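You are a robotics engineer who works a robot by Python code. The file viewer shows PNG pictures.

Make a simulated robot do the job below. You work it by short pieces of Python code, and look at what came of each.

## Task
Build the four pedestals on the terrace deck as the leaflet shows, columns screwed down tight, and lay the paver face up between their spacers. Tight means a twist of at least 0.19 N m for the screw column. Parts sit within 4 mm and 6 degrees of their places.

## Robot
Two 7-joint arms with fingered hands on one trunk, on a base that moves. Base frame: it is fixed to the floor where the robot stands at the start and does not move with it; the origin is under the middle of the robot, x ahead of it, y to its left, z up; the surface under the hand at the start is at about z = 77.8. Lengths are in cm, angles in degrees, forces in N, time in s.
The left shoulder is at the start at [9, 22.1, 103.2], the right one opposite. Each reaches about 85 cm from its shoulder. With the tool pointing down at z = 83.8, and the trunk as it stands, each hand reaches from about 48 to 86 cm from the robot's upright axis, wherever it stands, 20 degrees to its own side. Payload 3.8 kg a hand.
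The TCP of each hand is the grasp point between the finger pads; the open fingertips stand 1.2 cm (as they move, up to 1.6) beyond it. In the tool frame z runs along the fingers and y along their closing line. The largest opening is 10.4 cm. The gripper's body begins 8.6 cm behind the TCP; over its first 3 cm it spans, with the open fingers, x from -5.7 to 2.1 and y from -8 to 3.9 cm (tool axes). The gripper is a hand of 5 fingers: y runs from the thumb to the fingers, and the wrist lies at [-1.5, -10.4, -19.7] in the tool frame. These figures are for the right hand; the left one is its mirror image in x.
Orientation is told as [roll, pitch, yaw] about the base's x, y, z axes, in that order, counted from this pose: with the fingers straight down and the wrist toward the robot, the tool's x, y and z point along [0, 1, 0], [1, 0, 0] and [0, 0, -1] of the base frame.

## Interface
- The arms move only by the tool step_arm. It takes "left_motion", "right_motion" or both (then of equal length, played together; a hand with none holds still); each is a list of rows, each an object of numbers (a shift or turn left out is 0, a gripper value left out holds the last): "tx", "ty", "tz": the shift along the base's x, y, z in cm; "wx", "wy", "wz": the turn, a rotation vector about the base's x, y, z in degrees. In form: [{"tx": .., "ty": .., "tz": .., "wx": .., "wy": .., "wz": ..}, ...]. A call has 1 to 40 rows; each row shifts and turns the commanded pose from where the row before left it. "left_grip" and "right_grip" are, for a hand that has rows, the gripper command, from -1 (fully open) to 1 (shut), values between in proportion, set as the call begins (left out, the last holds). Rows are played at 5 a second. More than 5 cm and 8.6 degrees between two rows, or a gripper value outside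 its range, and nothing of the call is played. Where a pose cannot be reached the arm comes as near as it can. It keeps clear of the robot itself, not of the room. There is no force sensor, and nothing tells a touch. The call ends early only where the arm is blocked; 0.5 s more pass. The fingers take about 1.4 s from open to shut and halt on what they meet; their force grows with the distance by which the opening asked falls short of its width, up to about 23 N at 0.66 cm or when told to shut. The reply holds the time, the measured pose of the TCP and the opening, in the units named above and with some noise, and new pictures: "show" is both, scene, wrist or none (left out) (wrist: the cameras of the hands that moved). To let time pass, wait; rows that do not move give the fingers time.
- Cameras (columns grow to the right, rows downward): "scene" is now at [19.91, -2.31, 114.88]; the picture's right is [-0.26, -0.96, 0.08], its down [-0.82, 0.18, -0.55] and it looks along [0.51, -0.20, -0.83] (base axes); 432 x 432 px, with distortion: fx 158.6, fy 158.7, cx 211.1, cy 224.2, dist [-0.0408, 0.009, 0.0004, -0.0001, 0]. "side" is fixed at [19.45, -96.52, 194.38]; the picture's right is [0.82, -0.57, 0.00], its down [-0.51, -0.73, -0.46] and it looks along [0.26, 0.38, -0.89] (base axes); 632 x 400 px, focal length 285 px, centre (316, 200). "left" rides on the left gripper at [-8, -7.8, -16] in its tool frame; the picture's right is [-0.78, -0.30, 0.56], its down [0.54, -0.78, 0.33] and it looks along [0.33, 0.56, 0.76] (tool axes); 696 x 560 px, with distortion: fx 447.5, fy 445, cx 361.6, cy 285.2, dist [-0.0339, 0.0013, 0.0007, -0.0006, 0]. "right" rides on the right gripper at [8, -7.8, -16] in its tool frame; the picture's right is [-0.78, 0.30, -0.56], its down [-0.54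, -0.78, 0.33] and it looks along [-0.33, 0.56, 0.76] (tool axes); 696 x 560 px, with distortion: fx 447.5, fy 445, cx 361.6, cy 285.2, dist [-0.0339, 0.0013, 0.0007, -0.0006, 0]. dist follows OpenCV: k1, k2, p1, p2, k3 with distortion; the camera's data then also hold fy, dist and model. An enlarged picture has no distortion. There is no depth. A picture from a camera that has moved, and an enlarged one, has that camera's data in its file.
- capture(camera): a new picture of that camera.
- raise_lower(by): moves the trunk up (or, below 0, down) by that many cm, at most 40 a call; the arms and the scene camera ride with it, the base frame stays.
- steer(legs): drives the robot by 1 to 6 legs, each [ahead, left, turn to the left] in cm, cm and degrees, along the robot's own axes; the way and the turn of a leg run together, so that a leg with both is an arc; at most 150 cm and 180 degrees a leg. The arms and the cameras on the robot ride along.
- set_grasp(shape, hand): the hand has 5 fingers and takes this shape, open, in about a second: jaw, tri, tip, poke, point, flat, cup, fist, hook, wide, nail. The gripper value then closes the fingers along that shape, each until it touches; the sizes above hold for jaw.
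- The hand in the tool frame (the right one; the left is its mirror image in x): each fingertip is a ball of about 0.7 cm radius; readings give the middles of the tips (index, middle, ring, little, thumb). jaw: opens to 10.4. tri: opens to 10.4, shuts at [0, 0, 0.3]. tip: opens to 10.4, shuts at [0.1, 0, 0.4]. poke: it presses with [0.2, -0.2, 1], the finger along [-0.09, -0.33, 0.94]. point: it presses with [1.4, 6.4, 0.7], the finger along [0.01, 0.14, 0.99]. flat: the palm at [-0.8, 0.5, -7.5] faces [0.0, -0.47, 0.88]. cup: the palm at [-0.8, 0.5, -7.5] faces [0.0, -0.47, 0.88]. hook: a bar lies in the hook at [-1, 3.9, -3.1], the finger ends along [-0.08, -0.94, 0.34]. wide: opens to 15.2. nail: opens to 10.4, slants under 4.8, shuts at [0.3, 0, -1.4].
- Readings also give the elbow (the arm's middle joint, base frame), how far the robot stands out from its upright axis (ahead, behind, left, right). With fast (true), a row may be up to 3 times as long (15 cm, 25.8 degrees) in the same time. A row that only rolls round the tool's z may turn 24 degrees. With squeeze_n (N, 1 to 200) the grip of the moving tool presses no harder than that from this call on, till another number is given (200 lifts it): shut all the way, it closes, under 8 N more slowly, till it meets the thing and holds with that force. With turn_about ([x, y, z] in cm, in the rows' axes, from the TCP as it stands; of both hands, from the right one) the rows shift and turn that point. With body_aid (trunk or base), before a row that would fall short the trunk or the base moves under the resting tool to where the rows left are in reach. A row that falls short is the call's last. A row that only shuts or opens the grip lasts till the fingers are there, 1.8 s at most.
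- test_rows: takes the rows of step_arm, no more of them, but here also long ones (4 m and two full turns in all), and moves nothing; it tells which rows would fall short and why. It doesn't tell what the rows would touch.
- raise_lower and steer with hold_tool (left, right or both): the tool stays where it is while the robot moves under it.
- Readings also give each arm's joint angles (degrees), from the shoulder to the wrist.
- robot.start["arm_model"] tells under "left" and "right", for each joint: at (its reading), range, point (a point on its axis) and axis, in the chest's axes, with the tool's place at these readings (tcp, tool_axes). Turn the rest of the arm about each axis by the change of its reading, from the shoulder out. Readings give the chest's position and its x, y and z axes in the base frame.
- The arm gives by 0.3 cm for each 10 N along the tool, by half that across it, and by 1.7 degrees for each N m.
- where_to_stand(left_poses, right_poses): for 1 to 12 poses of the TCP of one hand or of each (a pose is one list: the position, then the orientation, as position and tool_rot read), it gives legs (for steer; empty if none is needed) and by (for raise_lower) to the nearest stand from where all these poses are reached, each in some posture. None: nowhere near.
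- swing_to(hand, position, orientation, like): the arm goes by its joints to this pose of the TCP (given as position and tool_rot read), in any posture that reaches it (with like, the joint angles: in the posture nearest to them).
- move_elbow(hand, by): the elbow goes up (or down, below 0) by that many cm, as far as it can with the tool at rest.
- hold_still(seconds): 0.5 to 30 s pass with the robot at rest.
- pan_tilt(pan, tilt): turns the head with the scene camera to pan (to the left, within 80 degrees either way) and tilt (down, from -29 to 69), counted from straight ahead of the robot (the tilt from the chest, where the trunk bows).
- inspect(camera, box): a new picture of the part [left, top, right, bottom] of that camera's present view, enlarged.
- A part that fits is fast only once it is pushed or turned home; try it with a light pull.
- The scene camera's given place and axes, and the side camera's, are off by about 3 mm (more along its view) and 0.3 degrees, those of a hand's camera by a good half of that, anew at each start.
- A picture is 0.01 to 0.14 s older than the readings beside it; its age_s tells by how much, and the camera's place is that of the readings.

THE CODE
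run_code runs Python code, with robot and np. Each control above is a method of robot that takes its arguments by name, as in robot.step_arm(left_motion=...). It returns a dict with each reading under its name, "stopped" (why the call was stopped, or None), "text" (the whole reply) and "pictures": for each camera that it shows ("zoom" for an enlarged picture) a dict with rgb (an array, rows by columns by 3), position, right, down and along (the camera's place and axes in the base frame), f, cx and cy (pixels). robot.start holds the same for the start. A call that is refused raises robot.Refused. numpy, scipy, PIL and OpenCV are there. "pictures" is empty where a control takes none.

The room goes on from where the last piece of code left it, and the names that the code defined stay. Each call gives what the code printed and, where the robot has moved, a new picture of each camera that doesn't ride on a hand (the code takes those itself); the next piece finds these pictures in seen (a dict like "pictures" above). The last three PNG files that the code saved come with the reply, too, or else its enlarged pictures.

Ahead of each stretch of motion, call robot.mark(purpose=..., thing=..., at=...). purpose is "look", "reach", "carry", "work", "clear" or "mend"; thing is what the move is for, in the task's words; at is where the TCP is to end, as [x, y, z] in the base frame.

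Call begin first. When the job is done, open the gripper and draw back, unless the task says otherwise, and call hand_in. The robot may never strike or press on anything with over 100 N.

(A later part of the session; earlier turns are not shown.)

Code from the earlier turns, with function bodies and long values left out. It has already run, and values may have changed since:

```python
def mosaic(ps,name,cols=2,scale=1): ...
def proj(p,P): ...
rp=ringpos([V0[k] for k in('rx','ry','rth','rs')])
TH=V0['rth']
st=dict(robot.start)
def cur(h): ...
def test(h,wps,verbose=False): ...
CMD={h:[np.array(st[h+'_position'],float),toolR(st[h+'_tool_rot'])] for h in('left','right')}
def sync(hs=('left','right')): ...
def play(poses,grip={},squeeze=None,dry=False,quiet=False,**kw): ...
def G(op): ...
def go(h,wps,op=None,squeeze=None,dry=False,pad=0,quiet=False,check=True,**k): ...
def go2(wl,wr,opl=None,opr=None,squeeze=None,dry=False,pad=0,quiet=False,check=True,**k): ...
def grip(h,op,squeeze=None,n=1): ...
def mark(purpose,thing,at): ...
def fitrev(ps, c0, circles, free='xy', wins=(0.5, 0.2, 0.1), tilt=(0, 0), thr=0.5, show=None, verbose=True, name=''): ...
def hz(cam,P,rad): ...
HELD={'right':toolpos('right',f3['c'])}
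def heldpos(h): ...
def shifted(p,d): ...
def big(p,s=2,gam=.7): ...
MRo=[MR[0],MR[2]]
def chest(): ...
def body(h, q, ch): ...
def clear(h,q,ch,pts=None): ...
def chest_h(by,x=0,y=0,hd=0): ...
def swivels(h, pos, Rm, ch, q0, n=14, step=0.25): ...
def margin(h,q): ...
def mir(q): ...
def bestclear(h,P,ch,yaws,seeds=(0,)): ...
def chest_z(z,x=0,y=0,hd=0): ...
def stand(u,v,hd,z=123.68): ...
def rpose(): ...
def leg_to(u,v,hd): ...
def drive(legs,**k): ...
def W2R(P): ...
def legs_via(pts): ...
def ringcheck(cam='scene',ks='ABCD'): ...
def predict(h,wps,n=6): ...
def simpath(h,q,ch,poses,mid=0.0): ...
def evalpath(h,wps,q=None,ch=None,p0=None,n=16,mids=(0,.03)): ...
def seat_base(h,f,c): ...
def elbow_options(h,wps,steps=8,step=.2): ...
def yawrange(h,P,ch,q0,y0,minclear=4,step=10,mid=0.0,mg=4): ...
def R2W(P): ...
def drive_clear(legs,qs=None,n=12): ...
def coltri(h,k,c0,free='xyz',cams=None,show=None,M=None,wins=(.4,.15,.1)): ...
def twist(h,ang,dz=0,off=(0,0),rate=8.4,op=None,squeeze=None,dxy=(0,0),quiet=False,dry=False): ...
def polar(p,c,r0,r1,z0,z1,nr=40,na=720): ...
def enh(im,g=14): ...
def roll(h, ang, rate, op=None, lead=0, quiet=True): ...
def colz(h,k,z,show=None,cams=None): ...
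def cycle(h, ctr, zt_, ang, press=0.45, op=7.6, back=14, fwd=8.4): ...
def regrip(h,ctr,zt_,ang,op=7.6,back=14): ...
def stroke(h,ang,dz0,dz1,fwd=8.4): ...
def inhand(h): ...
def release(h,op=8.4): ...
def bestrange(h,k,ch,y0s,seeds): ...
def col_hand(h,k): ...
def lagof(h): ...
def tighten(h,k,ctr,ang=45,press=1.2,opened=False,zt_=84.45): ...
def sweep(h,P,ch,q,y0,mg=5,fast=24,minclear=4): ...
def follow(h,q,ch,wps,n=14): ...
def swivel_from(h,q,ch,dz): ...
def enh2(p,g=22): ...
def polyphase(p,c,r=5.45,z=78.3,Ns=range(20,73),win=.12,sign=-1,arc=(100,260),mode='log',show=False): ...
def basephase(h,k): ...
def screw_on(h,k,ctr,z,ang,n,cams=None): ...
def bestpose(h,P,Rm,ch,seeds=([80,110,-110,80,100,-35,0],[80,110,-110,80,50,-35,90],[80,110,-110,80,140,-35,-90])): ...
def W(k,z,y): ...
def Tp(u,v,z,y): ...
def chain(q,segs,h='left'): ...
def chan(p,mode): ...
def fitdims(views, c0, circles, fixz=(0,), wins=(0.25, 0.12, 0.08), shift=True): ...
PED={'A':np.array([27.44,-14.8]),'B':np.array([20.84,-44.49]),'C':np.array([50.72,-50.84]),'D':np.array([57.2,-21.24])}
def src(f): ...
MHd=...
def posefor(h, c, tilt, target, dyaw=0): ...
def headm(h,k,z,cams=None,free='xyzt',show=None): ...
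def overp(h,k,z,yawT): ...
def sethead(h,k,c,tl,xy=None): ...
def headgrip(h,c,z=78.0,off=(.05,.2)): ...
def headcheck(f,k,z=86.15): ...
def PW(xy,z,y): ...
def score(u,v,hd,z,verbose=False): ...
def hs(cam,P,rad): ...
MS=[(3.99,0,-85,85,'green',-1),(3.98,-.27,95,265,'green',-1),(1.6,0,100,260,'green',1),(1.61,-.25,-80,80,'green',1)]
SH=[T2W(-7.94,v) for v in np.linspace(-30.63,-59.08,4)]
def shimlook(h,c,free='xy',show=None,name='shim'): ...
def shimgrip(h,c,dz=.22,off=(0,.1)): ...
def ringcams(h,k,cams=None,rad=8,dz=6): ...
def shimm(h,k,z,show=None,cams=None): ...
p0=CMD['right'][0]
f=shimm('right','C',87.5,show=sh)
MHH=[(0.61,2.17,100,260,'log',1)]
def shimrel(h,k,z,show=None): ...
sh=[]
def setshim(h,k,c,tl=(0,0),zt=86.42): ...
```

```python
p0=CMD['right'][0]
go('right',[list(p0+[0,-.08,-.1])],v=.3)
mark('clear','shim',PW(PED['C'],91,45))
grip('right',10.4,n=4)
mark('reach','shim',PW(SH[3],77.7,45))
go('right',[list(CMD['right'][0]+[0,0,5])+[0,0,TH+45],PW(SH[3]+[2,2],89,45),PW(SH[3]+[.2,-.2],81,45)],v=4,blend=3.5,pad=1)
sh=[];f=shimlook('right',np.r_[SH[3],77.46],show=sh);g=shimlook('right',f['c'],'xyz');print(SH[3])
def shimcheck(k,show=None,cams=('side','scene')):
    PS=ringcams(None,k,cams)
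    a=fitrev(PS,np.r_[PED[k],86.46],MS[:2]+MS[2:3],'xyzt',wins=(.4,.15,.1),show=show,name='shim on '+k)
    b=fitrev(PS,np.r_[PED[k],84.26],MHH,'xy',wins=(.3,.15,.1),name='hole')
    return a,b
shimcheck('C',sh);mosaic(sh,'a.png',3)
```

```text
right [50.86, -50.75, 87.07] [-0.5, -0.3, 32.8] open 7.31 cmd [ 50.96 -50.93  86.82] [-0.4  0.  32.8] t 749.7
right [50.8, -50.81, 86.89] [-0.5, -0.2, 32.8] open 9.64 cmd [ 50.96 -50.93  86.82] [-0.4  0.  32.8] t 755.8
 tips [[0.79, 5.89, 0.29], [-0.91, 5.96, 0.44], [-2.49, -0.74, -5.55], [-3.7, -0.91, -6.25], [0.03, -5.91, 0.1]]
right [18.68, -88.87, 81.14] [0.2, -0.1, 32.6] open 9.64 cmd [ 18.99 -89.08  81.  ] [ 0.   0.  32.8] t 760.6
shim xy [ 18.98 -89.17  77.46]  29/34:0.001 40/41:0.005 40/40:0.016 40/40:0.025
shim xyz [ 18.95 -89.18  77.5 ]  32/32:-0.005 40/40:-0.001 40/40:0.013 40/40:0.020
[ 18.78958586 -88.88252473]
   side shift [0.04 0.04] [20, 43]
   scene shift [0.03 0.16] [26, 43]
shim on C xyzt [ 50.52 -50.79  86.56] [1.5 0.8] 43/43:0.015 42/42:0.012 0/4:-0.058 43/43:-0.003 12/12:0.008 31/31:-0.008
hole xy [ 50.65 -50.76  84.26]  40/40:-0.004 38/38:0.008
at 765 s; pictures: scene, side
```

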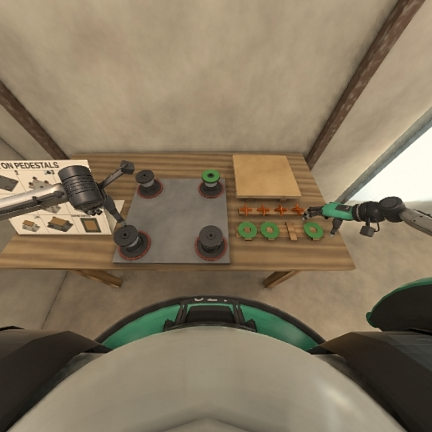

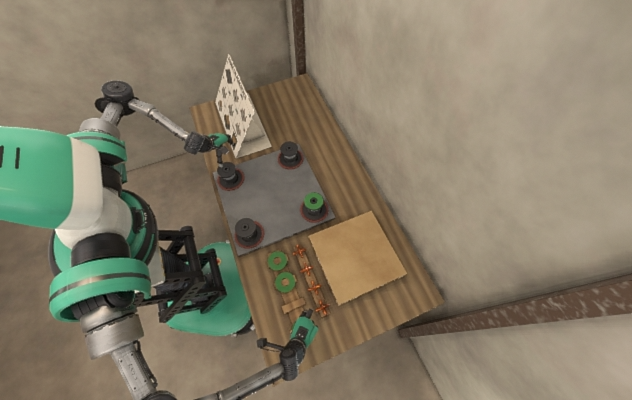

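View /workdir/runs/start0/a.png

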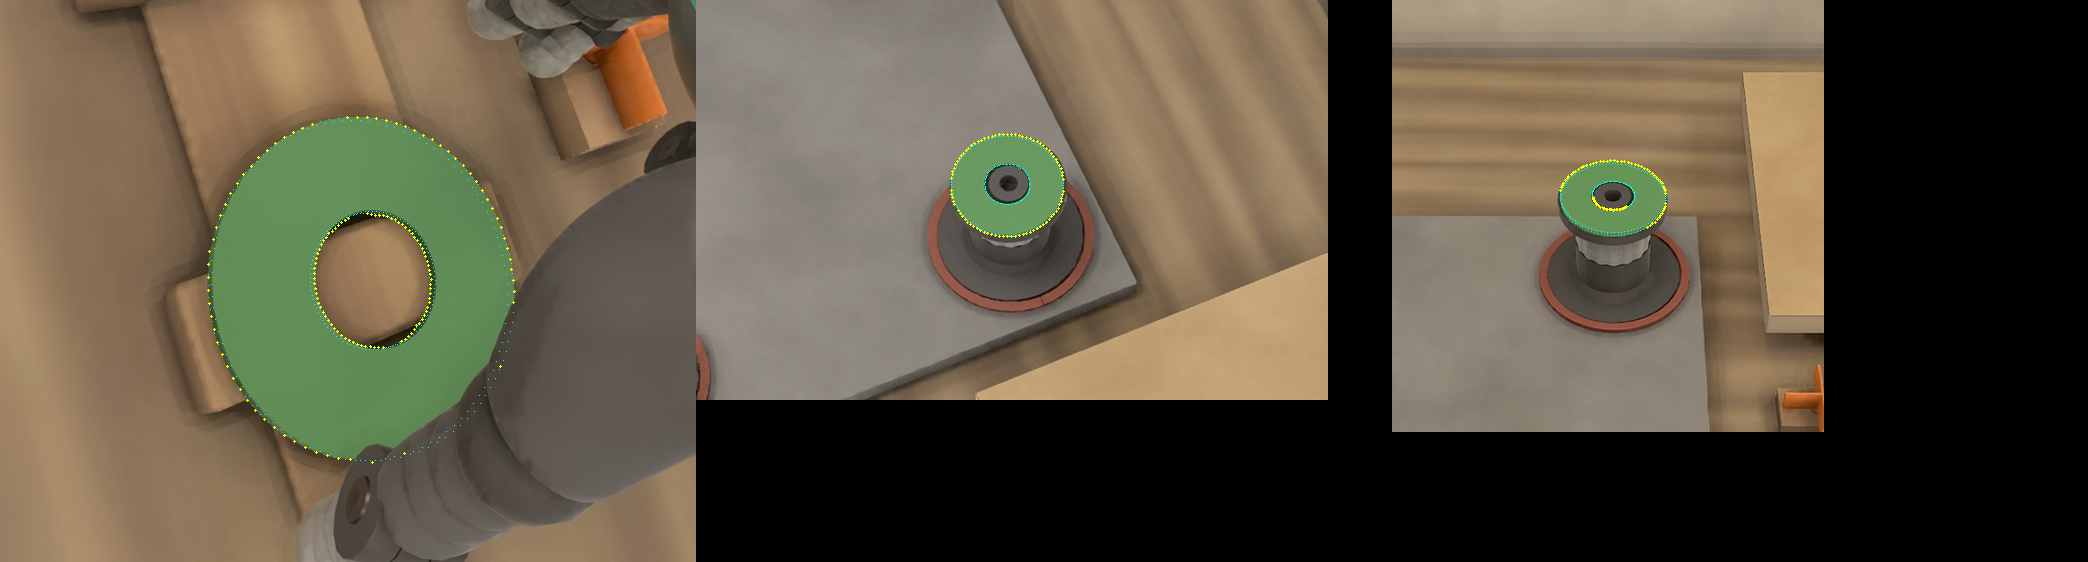

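```python
def close(cam,P,rad,s=4):
    p=hs(cam,P,rad);c=proj(p,np.array([P]))[0];r=np.linalg.norm(proj(p,np.array([P])+rad*np.array(p['right']))[0]-c)
    im=p['rgb'];x0,y0=int(max(0,c[0]-r)),int(max(0,c[1]-r));q=dict(p);q['rgb']=im[y0:int(c[1]+r),x0:int(c[0]+r)]
    return big(q,700/(2*r))
mosaic([close(c,np.r_[PED['C'],86.3],5) for c in ('scene','side')],'b.png',2)
shimgrip('right',np.r_[f['c'][:2],77.47],dz=.2,off=(0,-.05))
```

```text
right [19.2, -89.33, 77.76] [0.2, -0.1, 32.6] open 9.64 cmd [ 19.33 -89.36  77.53] [ 0.   0.  32.8] t 770.8
before closing xyz [ 18.97 -89.09  77.42]  24/26:-0.004 37/39:-0.002 40/40:0.015 40/40:0.013
[ 0.33 -0.06  0.34]
right [19.19, -89.3, 77.76] [0.1, -0.1, 32.6] open 7.28 cmd [ 19.33 -89.36  77.53] [ 0.   0.  32.8] t 774.5
 tips [[0.94, 4.39, 0.36], [-0.89, 4.37, 0.43], [-2.56, -0.7, -6.29], [-3.62, -0.77, -6.79], [-0.09, -4.35, 0.3]]
gripped xyzt [ 19.1  -88.92  77.47] [0.  0.3] 20/23:-0.004 34/36:-0.002 40/40:0.010 39/40:0.006
[0.37 0.13 0.29]
at 778 s; pictures: scene, side, b.png
```

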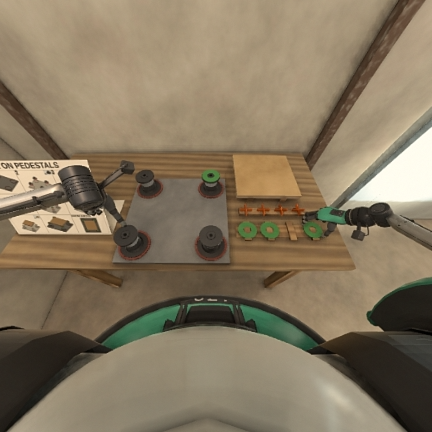

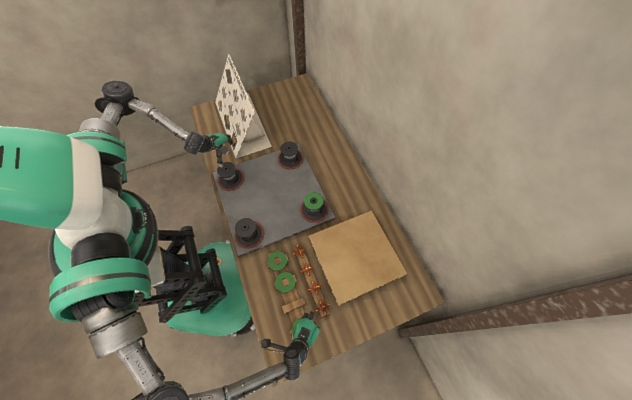

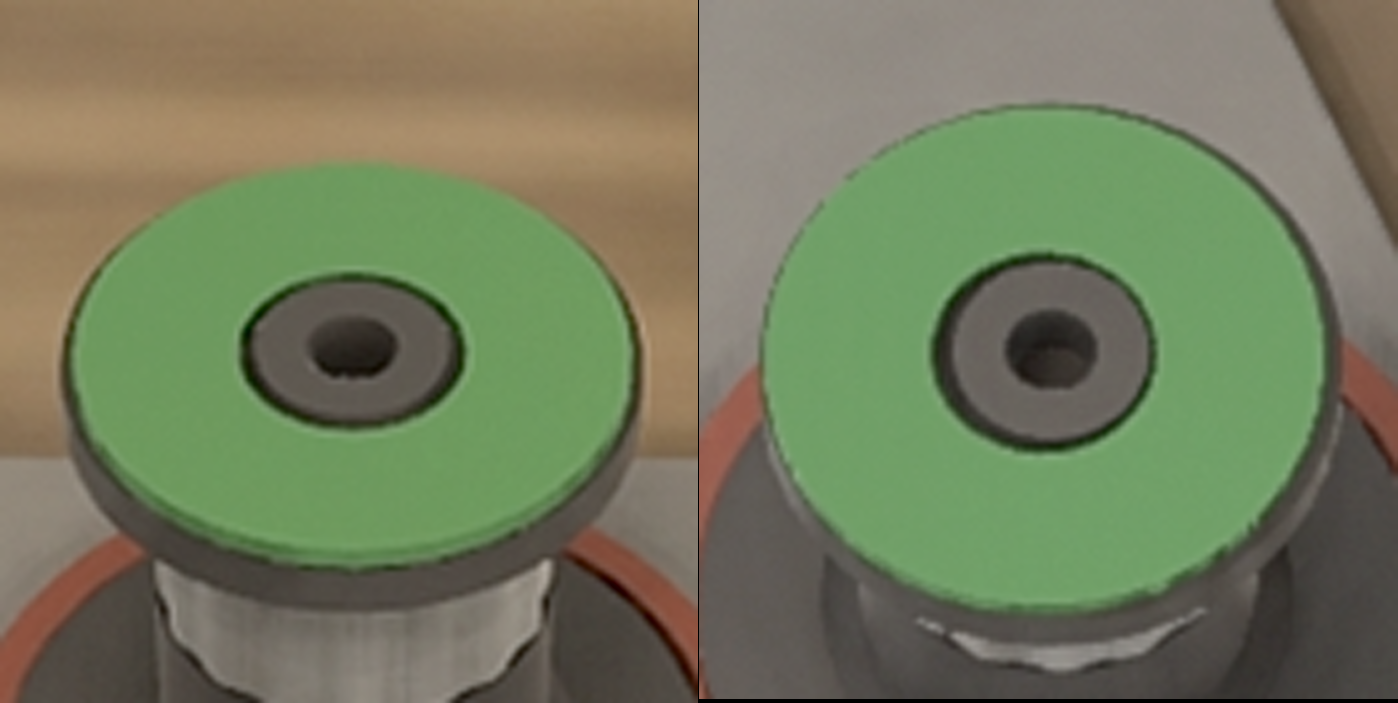

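View /workdir/runs/start0/a.png

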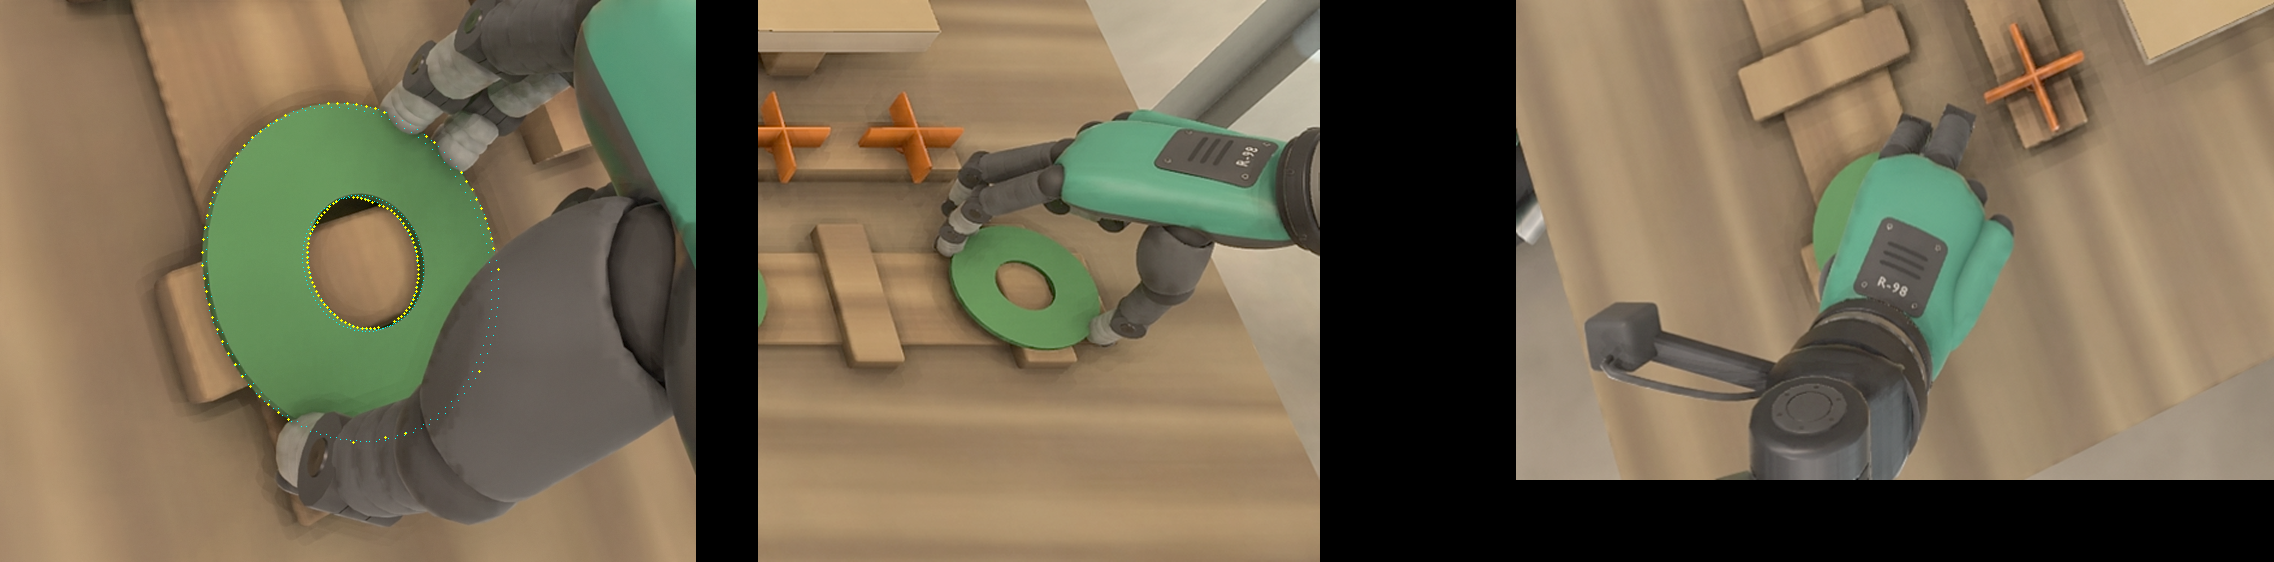

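```python
_chan1=chan
def chan(p,mode):
    if mode=='gr':
        im=p['rgb'].astype(float);return im[...,1]-im[...,0]
    return _chan1(p,mode)
MSg=[(4.0,0,-85,85,'gr',-1),(4.0,-.27,95,265,'gr',-1),(1.6,0,100,260,'gr',1),(1.6,-.25,-80,80,'gr',1)]
def shimrel(h,k,z,show=None):
    p=hz(h,np.r_[PED[k],86.8],5)
    ct=np.r_[rp[k],78.17];p8=hz(h,ct+[0,0,6],8);d=ct-fitrev(p8,ct,MRo,'xy',wins=(.6,.25,.1),verbose=False)['c'];p=shifted(p,d)
    a=fitrev(p,np.r_[PED[k],84.26],MHH,'xy',wins=(.3,.15,.1),show=show,name='hole')
    p=shifted(p,np.r_[PED[k],84.26]-a['c'])
    b=fitrev(p,np.r_[PED[k],z],MSg,'xyz',wins=(.5,.2,.1),show=show,name='shim hand')
    PS=[p]+[hs(c,np.r_[PED[k],86],5) for c in ('scene','side')]
    c=fitrev(PS,b['c'],MSg,'xyzt',wins=(.3,.15,.1),name='shim all',show=show);print(PED[k])
    return c
HELD['right']=np.array([.25,.05,.3])
p0=CMD['right'][0]
mark('carry','shim',PW(PED['B'],86.8,45))
go('right',[list(p0+[0,0,2])+[0,0,TH+45],Tp(-9,-48,88,45),Tp(-14,-26,91,45),overp('right','B',90,45),overp('right','B',87.5,45)],v=3.5,acc=.8,blend=4,pad=1)
sh=[];f=shimrel('right','B',87.4,sh);mosaic(sh[1:],'a.png',4)
```

```text
right [20.95, -44.63, 87.77] [0.1, -0.1, 32.6] open 7.3 cmd [ 21.01 -44.71  87.8 ] [ 0.   0.  32.8] t 783.2
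hole xy [ 20.95 -44.46  84.26]  37/40:-0.001
shim hand xyz [ 20.7  -44.01  87.49]  19/20:-0.008 32/33:-0.008 40/40:0.012 36/37:0.008
shim all xyzt [ 20.67 -44.02  87.53] [0.7 0.2] 19/21:-0.004 32/32:-0.008 40/40:0.008 38/38:0.005 11/12:-0.038 19/21:-0.014 32/32:0.021 23/24:0.021 2/2:-0.006 25/26:-0.003 15/19:0.002 0/2:-0.068
[ 20.92 -44.47]
at 788 s; pictures: scene, side
```

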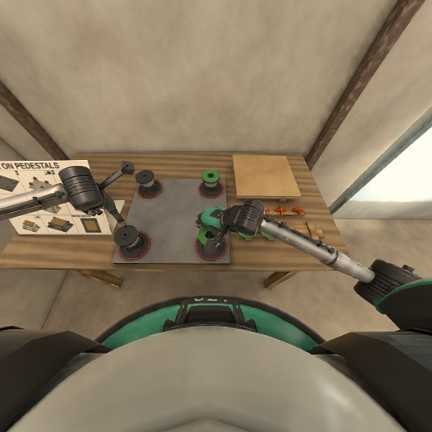

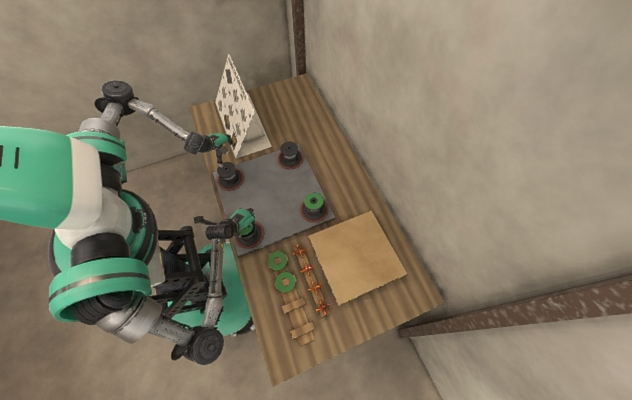

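View /workdir/runs/start0/a.png

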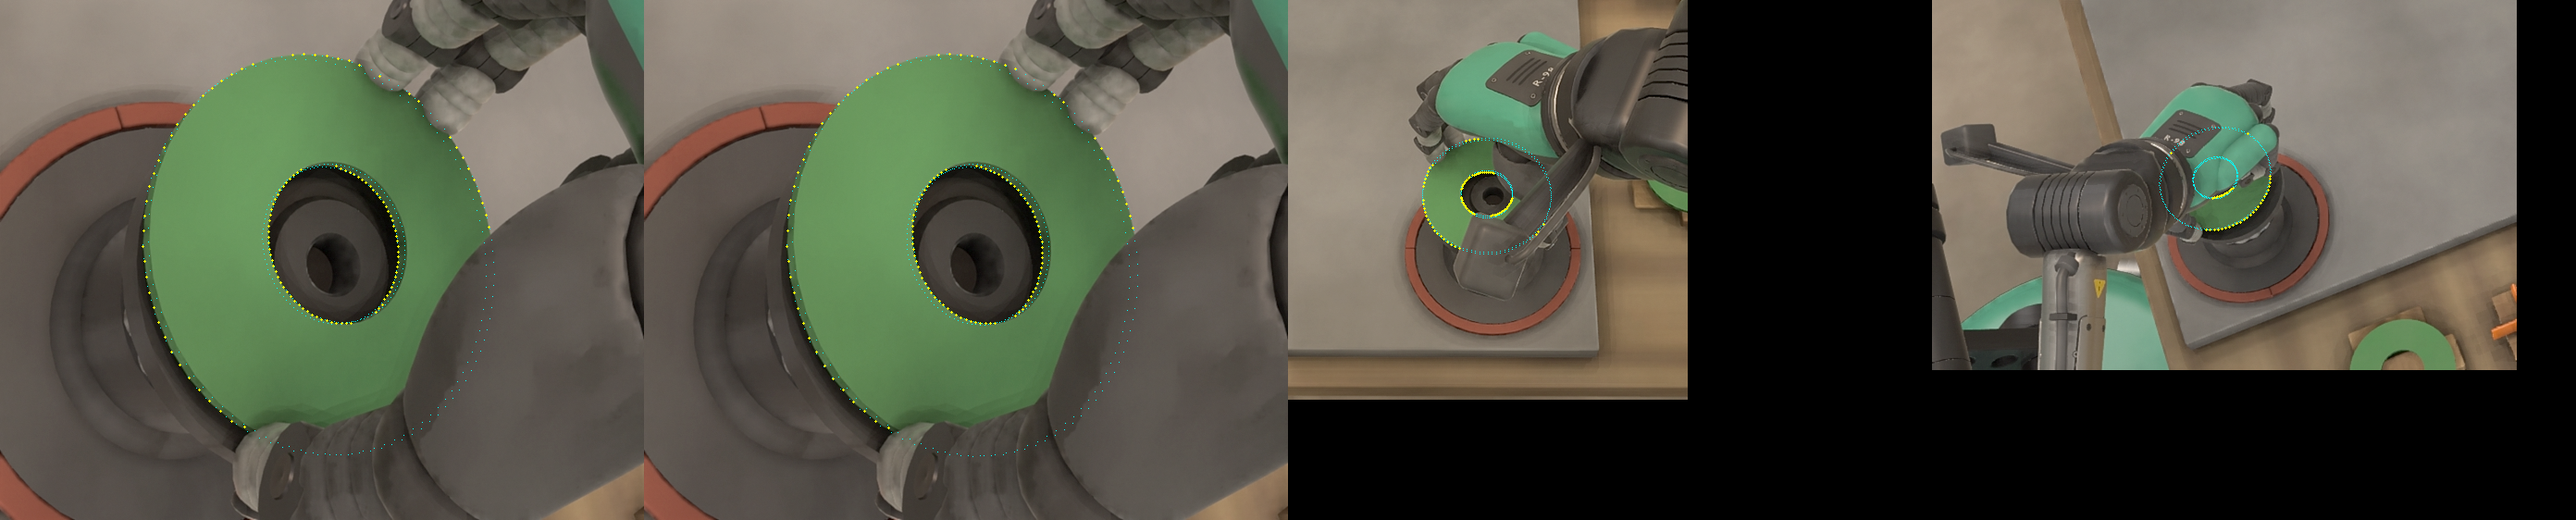

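```python
def setshim(h,k,c,tl=(0,0),zt=86.4):
    w1=posefor(h,c,tl,[*PED[k],87.05]);w2=posefor(h,c,tl,[*PED[k],zt])
    mark('carry','shim',w2[:3])
    go(h,[list(w1),list(w2)],v=0.4,acc=.3,blend=.15,pad=1)
    sh=[];f=shimrel(h,k,86.5,sh)
    print(st[h+'_fingertips']);mosaic([big(hz(h,np.r_[PED[k],86.5],5),1.25),close('scene',np.r_[PED[k],86.3],5)],'a.png',2);return f
f=setshim('right','B',[20.68,-44.02,87.52],(.5,.1))
```

```text
right [21.22, -45.21, 87.0] [-0.2, 0.1, 32.6] open 7.29 cmd [ 21.25 -45.15  86.69] [-0.5  0.2 32.8] t 789.9
hole xy [ 20.98 -44.43  84.26]  39/40:-0.003
shim hand xyz [ 21.08 -44.5   86.6 ]  18/19:-0.009 30/31:-0.006 40/40:0.014 30/33:0.011
shim all xyzt [ 21.01 -44.5   86.71] [-0.   0.7] 18/20:-0.008 32/34:-0.011 40/40:0.023 29/31:0.005 12/15:-0.024 16/18:-0.026 33/34:0.009 22/22:0.029 1/2:-0.049 28/29:0.007 15/18:-0.008
[ 20.92 -44.47]
[[0.78, 4.38, 0.44], [-0.95, 4.22, 0.44], [-2.41, -0.47, -6.59], [-3.67, -0.5, -7.07], [0.05, -4.38, 0.32]]
at 796 s; pictures: scene, side, a.png
```

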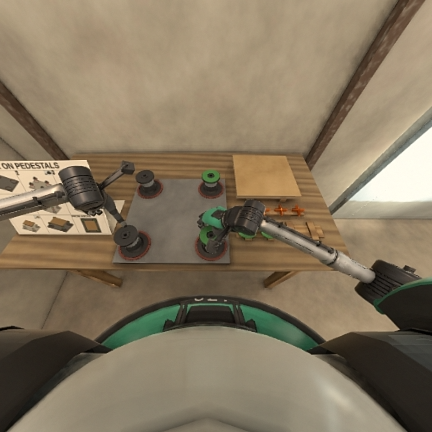

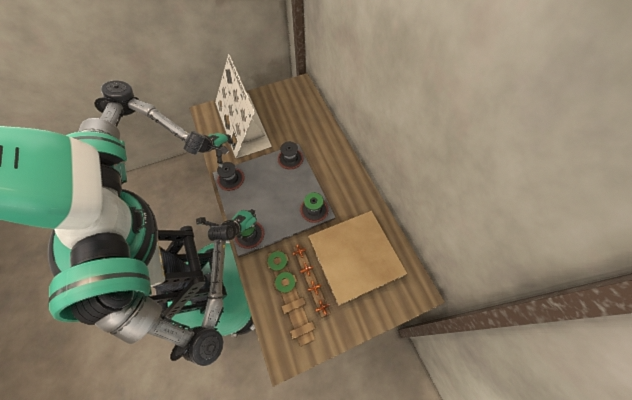

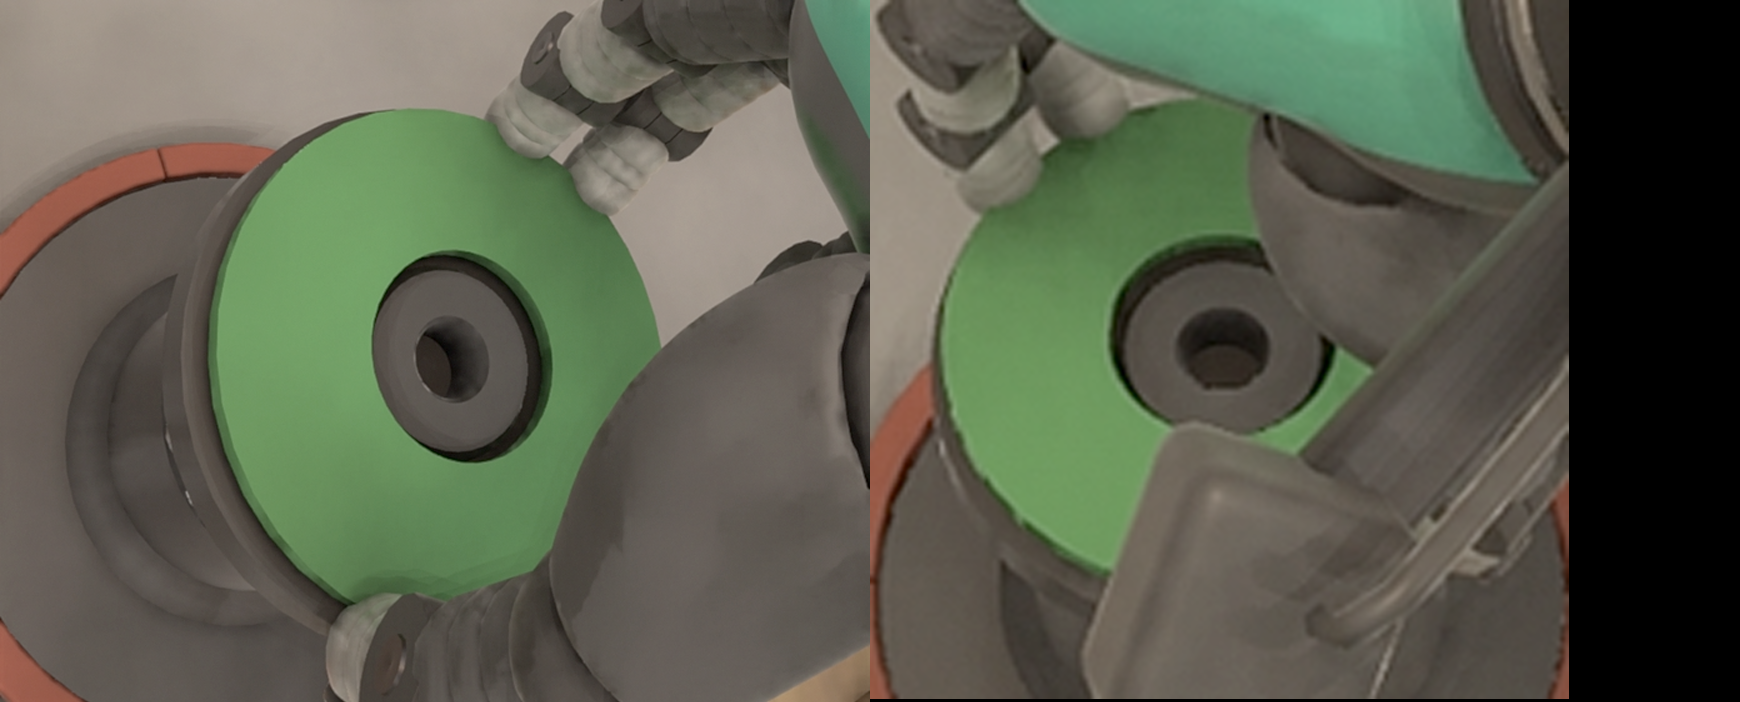

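```python
p0=CMD['right'][0]
mark('clear','shim',Tp(-4,-62,93,45))
CMD['right'][0]=p0
play({'right':[(p0+[-.05,.02,.05],CMD['right'][1])]+[(p0+[-.05,.02,.15],CMD['right'][1])]*3},{'right':G(10.4)},check=False)
go('right',[list(CMD['right'][0]+[0,0,5])+[0,0,TH+45],Tp(-10,-40,94,45)],v=4,blend=3,vend=50,quiet=True)
sync(('left',))
mark('reach','shim',PW(SH[0],77.7,-45))
go2([Tp(-5,-12,95,-20),PW(SH[0],89,-45),PW(SH[0],81,-45)],[Tp(-4,-62,93,45)],v=4,blend=4,pad=1)
sh=[];f=shimlook('left',np.r_[SH[0],77.46],show=sh);g=shimlook('left',f['c'],'xyz');print(SH[0],st['left_fingertips'])
mosaic(sh+[close(c,np.r_[PED['B'],86.3],5) for c in ('scene','side')],'a.png',3)
```

```text
right [21.18, -45.07, 86.96] [-0.2, 0.2, 32.6] open 10.23 cmd [ 21.2  -45.13  86.84] [-0.5  0.2 32.8] t 799.6
left [24.66, -61.0, 81.02] [-0.3, 0.2, -57.5] open 9.68 cmd [ 24.8  -61.07  81.  ] [  0.    0.  -57.2] t 807.8
right [22.04, -92.46, 93.1] [0.2, 0.0, 32.6] open 10.23 cmd [ 22.02 -92.57  93.  ] [ 0.   0.  32.8] t 807.8
shim xy [ 24.88 -61.29  77.46]  36/40:0.000 42/43:0.012 40/40:0.009 37/38:0.016
shim xyz [ 24.85 -61.28  77.51]  36/40:-0.008 43/43:0.002 39/40:0.007 38/39:0.013
[ 24.80040131 -61.07474529] [[-0.94, 5.72, 0.38], [0.83, 5.92, 0.4], [2.54, -0.75, -5.55], [3.71, -0.74, -6.24], [-0.01, -5.97, 0.13]]
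at 812 s; pictures: scene, side
```

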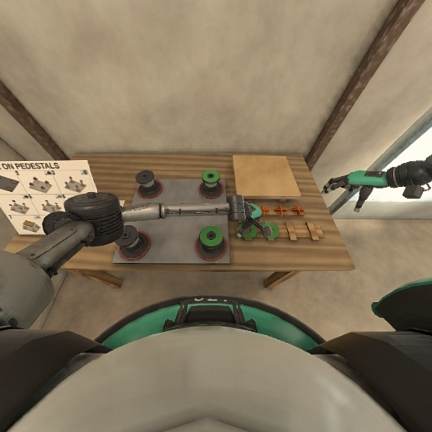

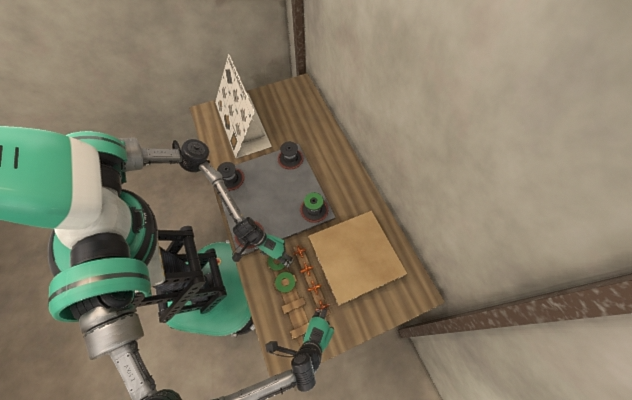

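View /workdir/runs/start0/a.png

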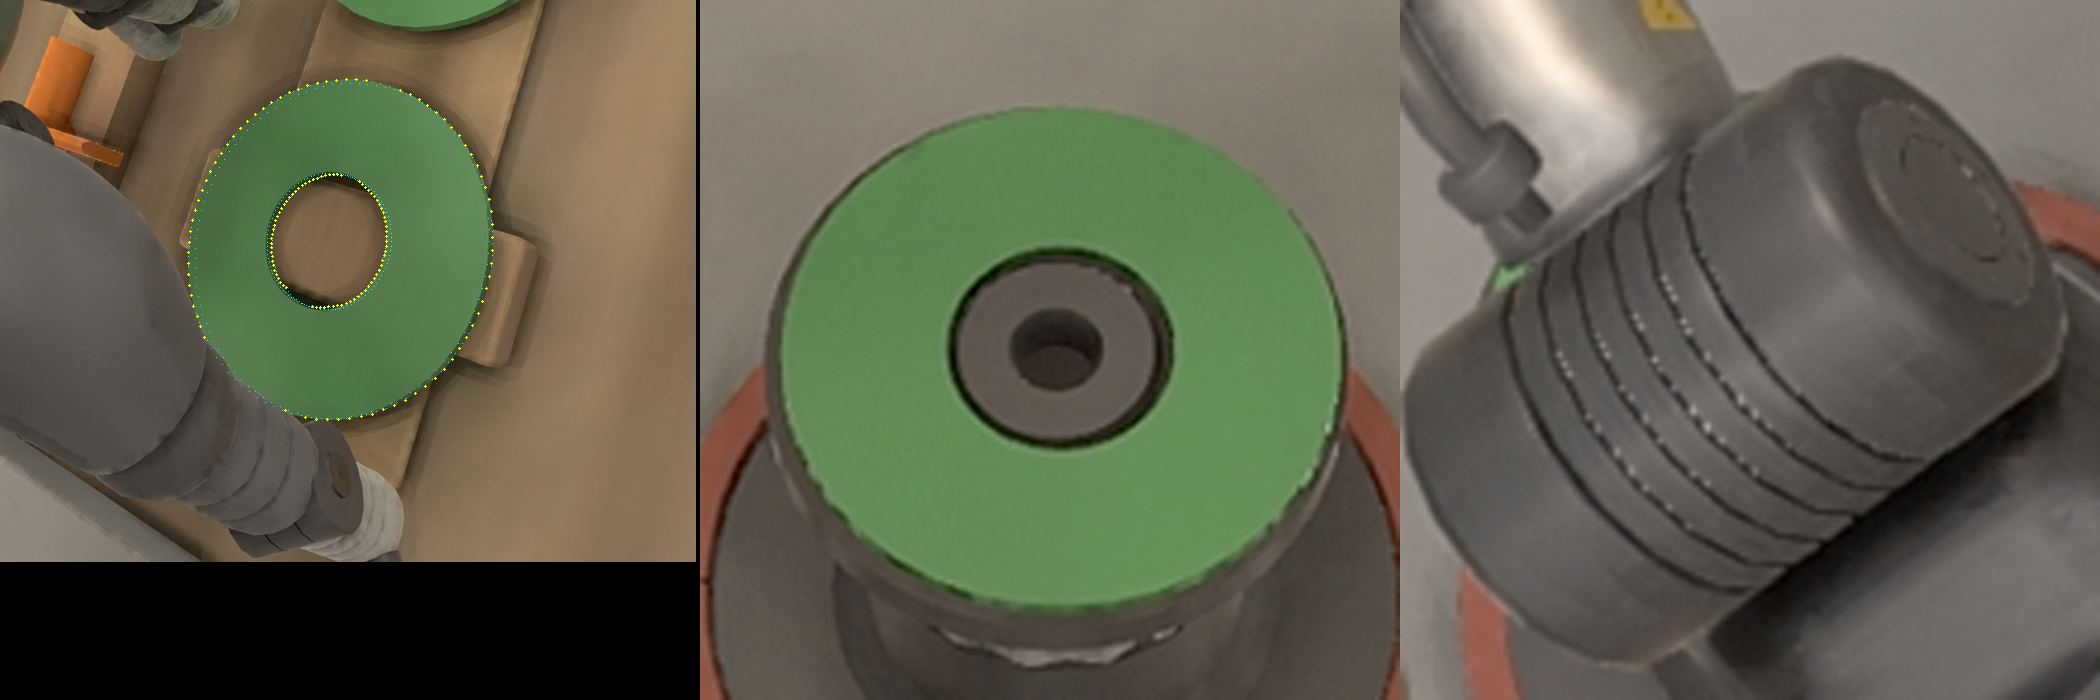

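```python
shimgrip('left',np.r_[f['c'][:2],77.48],dz=.22,off=(0,.1))
```

```text
left [24.99, -61.35, 77.64] [-0.3, 0.2, -57.5] open 9.68 cmd [ 24.97 -61.28  77.68] [  0.    0.  -57.2] t 816.3
before closing xyz [ 25.01 -61.26  77.48]  23/23:-0.010 35/36:0.002 39/40:0.004 37/39:0.013
[ 0.07 -0.07  0.16]
left [24.99, -61.35, 77.66] [-0.2, 0.1, -57.5] open 7.76 cmd [ 24.97 -61.28  77.68] [  0.    0.  -57.2] t 819.7
 tips [[-0.83, 4.99, 0.49], [0.91, 4.73, 0.35], [2.36, -0.73, -6.27], [3.59, -0.74, -6.78], [-0.14, -4.03, 0.33]]
gripped xyzt [ 25.21 -61.67  77.57] [0.7 0.3] 21/27:-0.003 31/33:-0.001 40/40:0.006 39/40:0.006
[0.02 0.39 0.09]
at 820 s; pictures: scene, side
```

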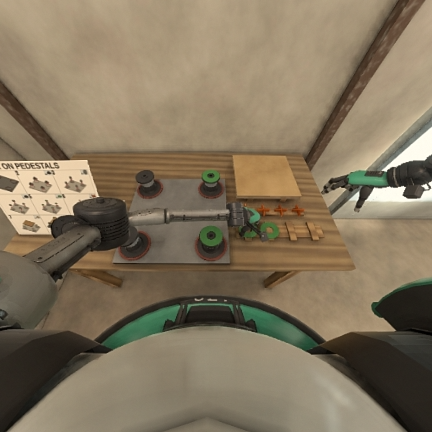

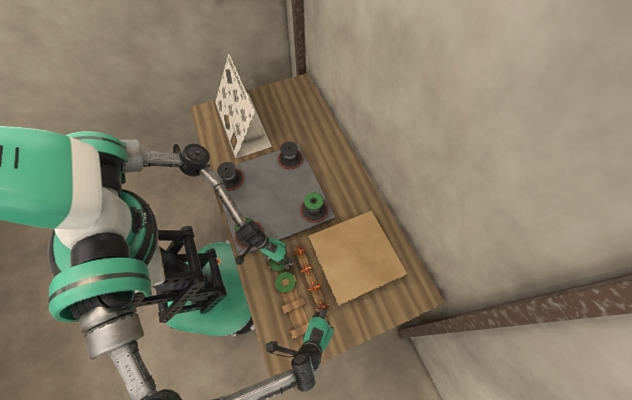

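View /workdir/runs/start0/a.png

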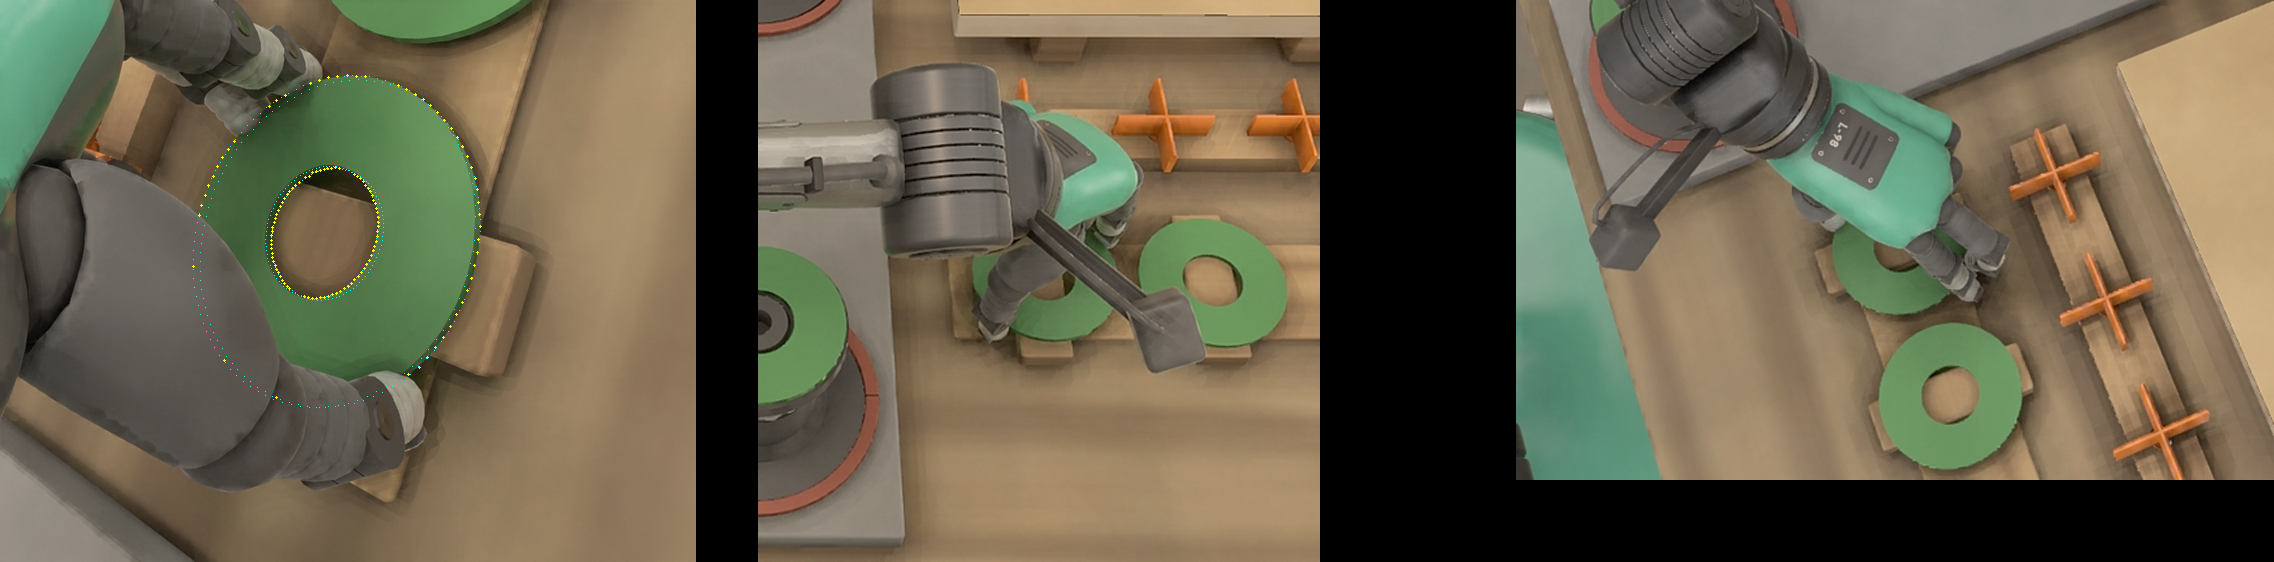

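```python
mark('carry','shim',PW(PED['A'],86.8,-45))
p0=CMD['left'][0]
go('left',[list(p0+[0,0,1.5])],v=.6,acc=.3)
sh=[];f=shimlook('left',heldpos('left'),'xyzt',show=sh,name='lifted');pp,Rm=cur('left');HELD['left']=Rm.T@(f['c']-pp);print(HELD['left'].round(2),st['left_fingertips'])
mosaic(sh+[big(hz('scene',f['c'],6),1.3)],'a.png',2)
for ya in (-45,-20,0):
    wps=[list(p0+[0,0,13])+[0,0,TH-45],overp('left','A',90.5,ya),overp('left','A',86.5,ya)]
    print(ya,evalpath('left',wps),test('left',wps))
```

```text
left [24.94, -61.49, 79.22] [-0.3, 0.1, -57.5] open 7.7 cmd [ 24.97 -61.28  79.18] [  0.    0.  -57.2] t 821.0
lifted xyzt [ 25.36 -61.88  79.01] [-1.3  3.4] 16/26:0.012 33/36:0.002 40/40:-0.004 40/40:-0.003
[0.14 0.55 0.21] [[-0.83, 4.99, 0.49], [0.84, 4.83, 0.44], [2.53, -0.46, -6.53], [3.73, -0.6, -7.09], [0.01, -3.99, 0.31]]
-45 [((11.8, 'hand'), 'at', [27.0, -14.0, 87.0], 'err', np.float64(0.0), 'end elbow', [0.0, 13.0, 123.0], (11.8, 'hand'), 'marg', 13), ((11.8, 'hand'), 'at', [27.0, -14.0, 87.0], 'err', np.float64(0.0), 'end elbow', [1.0, 12.0, 124.0], (11.8, 'hand'), 'marg', 13)] every row is in reach
-20 [((10.8, 'hand'), 'at', [27.0, -15.0, 87.0], 'err', np.float64(0.0), 'end elbow', [-0.0, 13.0, 124.0], (10.8, 'hand'), 'marg', 7), ((10.8, 'hand'), 'at', [27.0, -15.0, 87.0], 'err', np.float64(0.0), 'end elbow', [0.0, 13.0, 124.0], (10.8, 'hand'), 'marg', 7)] every row is in reach
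0 [((10.3, 'hand'), 'at', [27.0, -15.0, 87.0], 'err', np.float64(0.0), 'end elbow', [1.0, 12.0, 123.0], (10.3, 'hand'), 'marg', 4), ((10.3, 'hand'), 'at', [27.0, -15.0, 87.0], 'err', np.float64(0.0), 'end elbow', [1.0, 12.0, 123.0], (10.3, 'hand'), 'marg', 4)] every row is in reach
at 821 s; pictures: scene, side, a.png
```

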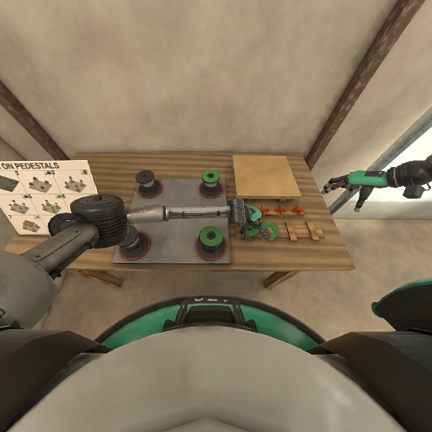

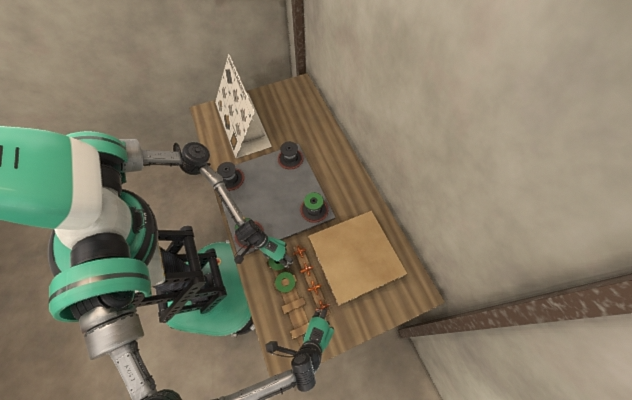

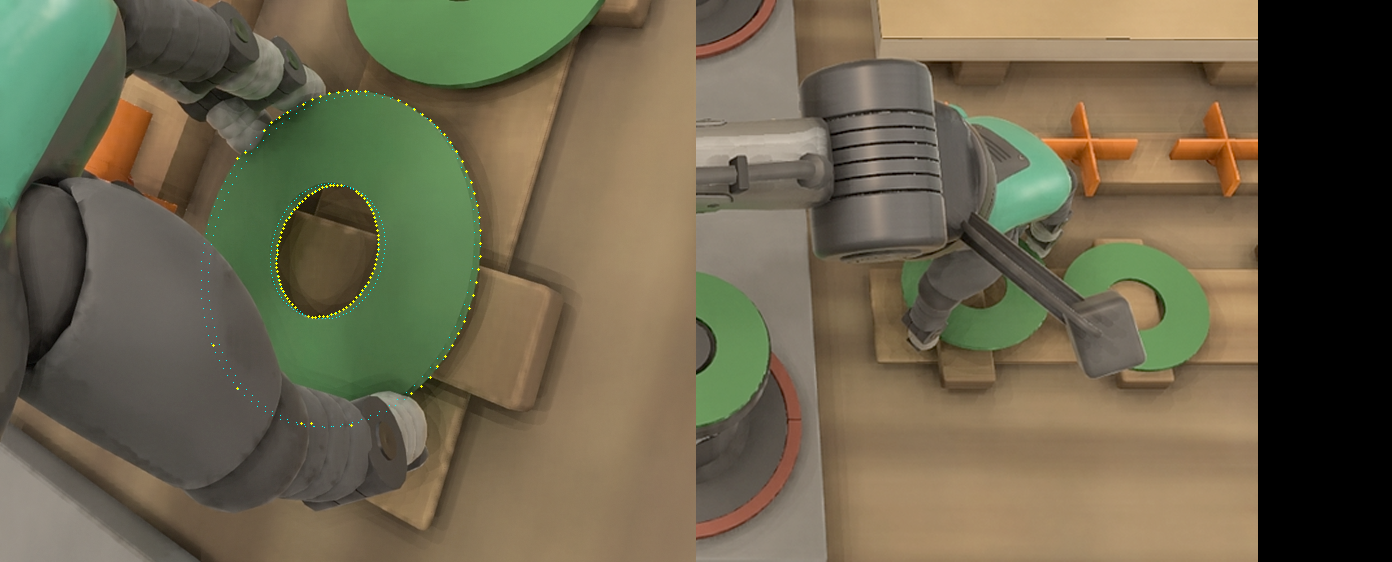

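```python
g=shimlook('left',f['c'],'xyzt',name='again')
assert np.linalg.norm(g['tilt']-f['tilt'])<1.5
wps=[list(p0+[0,0,13.5])+[0,0,TH-45],overp('left','A',90.5,-45),overp('left','A',87.7,-45)]
go('left',wps,v=3.2,acc=.8,blend=3.5,pad=1)
sh=[];f=shimrel('left','A',87.6,sh);mosaic(sh[1:],'a.png',4)
```

```text
again xyzt [ 25.36 -61.88  79.  ] [-1.4  3.4] 16/25:0.002 32/40:0.002 40/40:-0.003 40/40:-0.003
left [27.17, -14.41, 88.02] [0.1, 0.4, -57.4] open 7.75 cmd [ 27.08 -14.4   87.91] [  0.    0.  -57.2] t 826.3
hole xy [ 27.54 -14.85  84.26]  39/40:-0.004
shim hand xyz [ 27.44 -14.79  87.6 ]  20/21:-0.013 30/31:-0.000 40/40:0.010 36/38:0.012
shim all xyzt [ 27.41 -14.78  87.66] [0.6 0.4] 21/21:-0.004 30/30:0.006 40/40:0.017 38/38:0.001 28/29:-0.005 40/41:-0.009 40/40:0.002 33/34:0.013 18/19:-0.006 26/26:-0.000 26/26:-0.018 18/18:0.018
[ 27.5  -14.79]
at 826 s; pictures: scene, side
```

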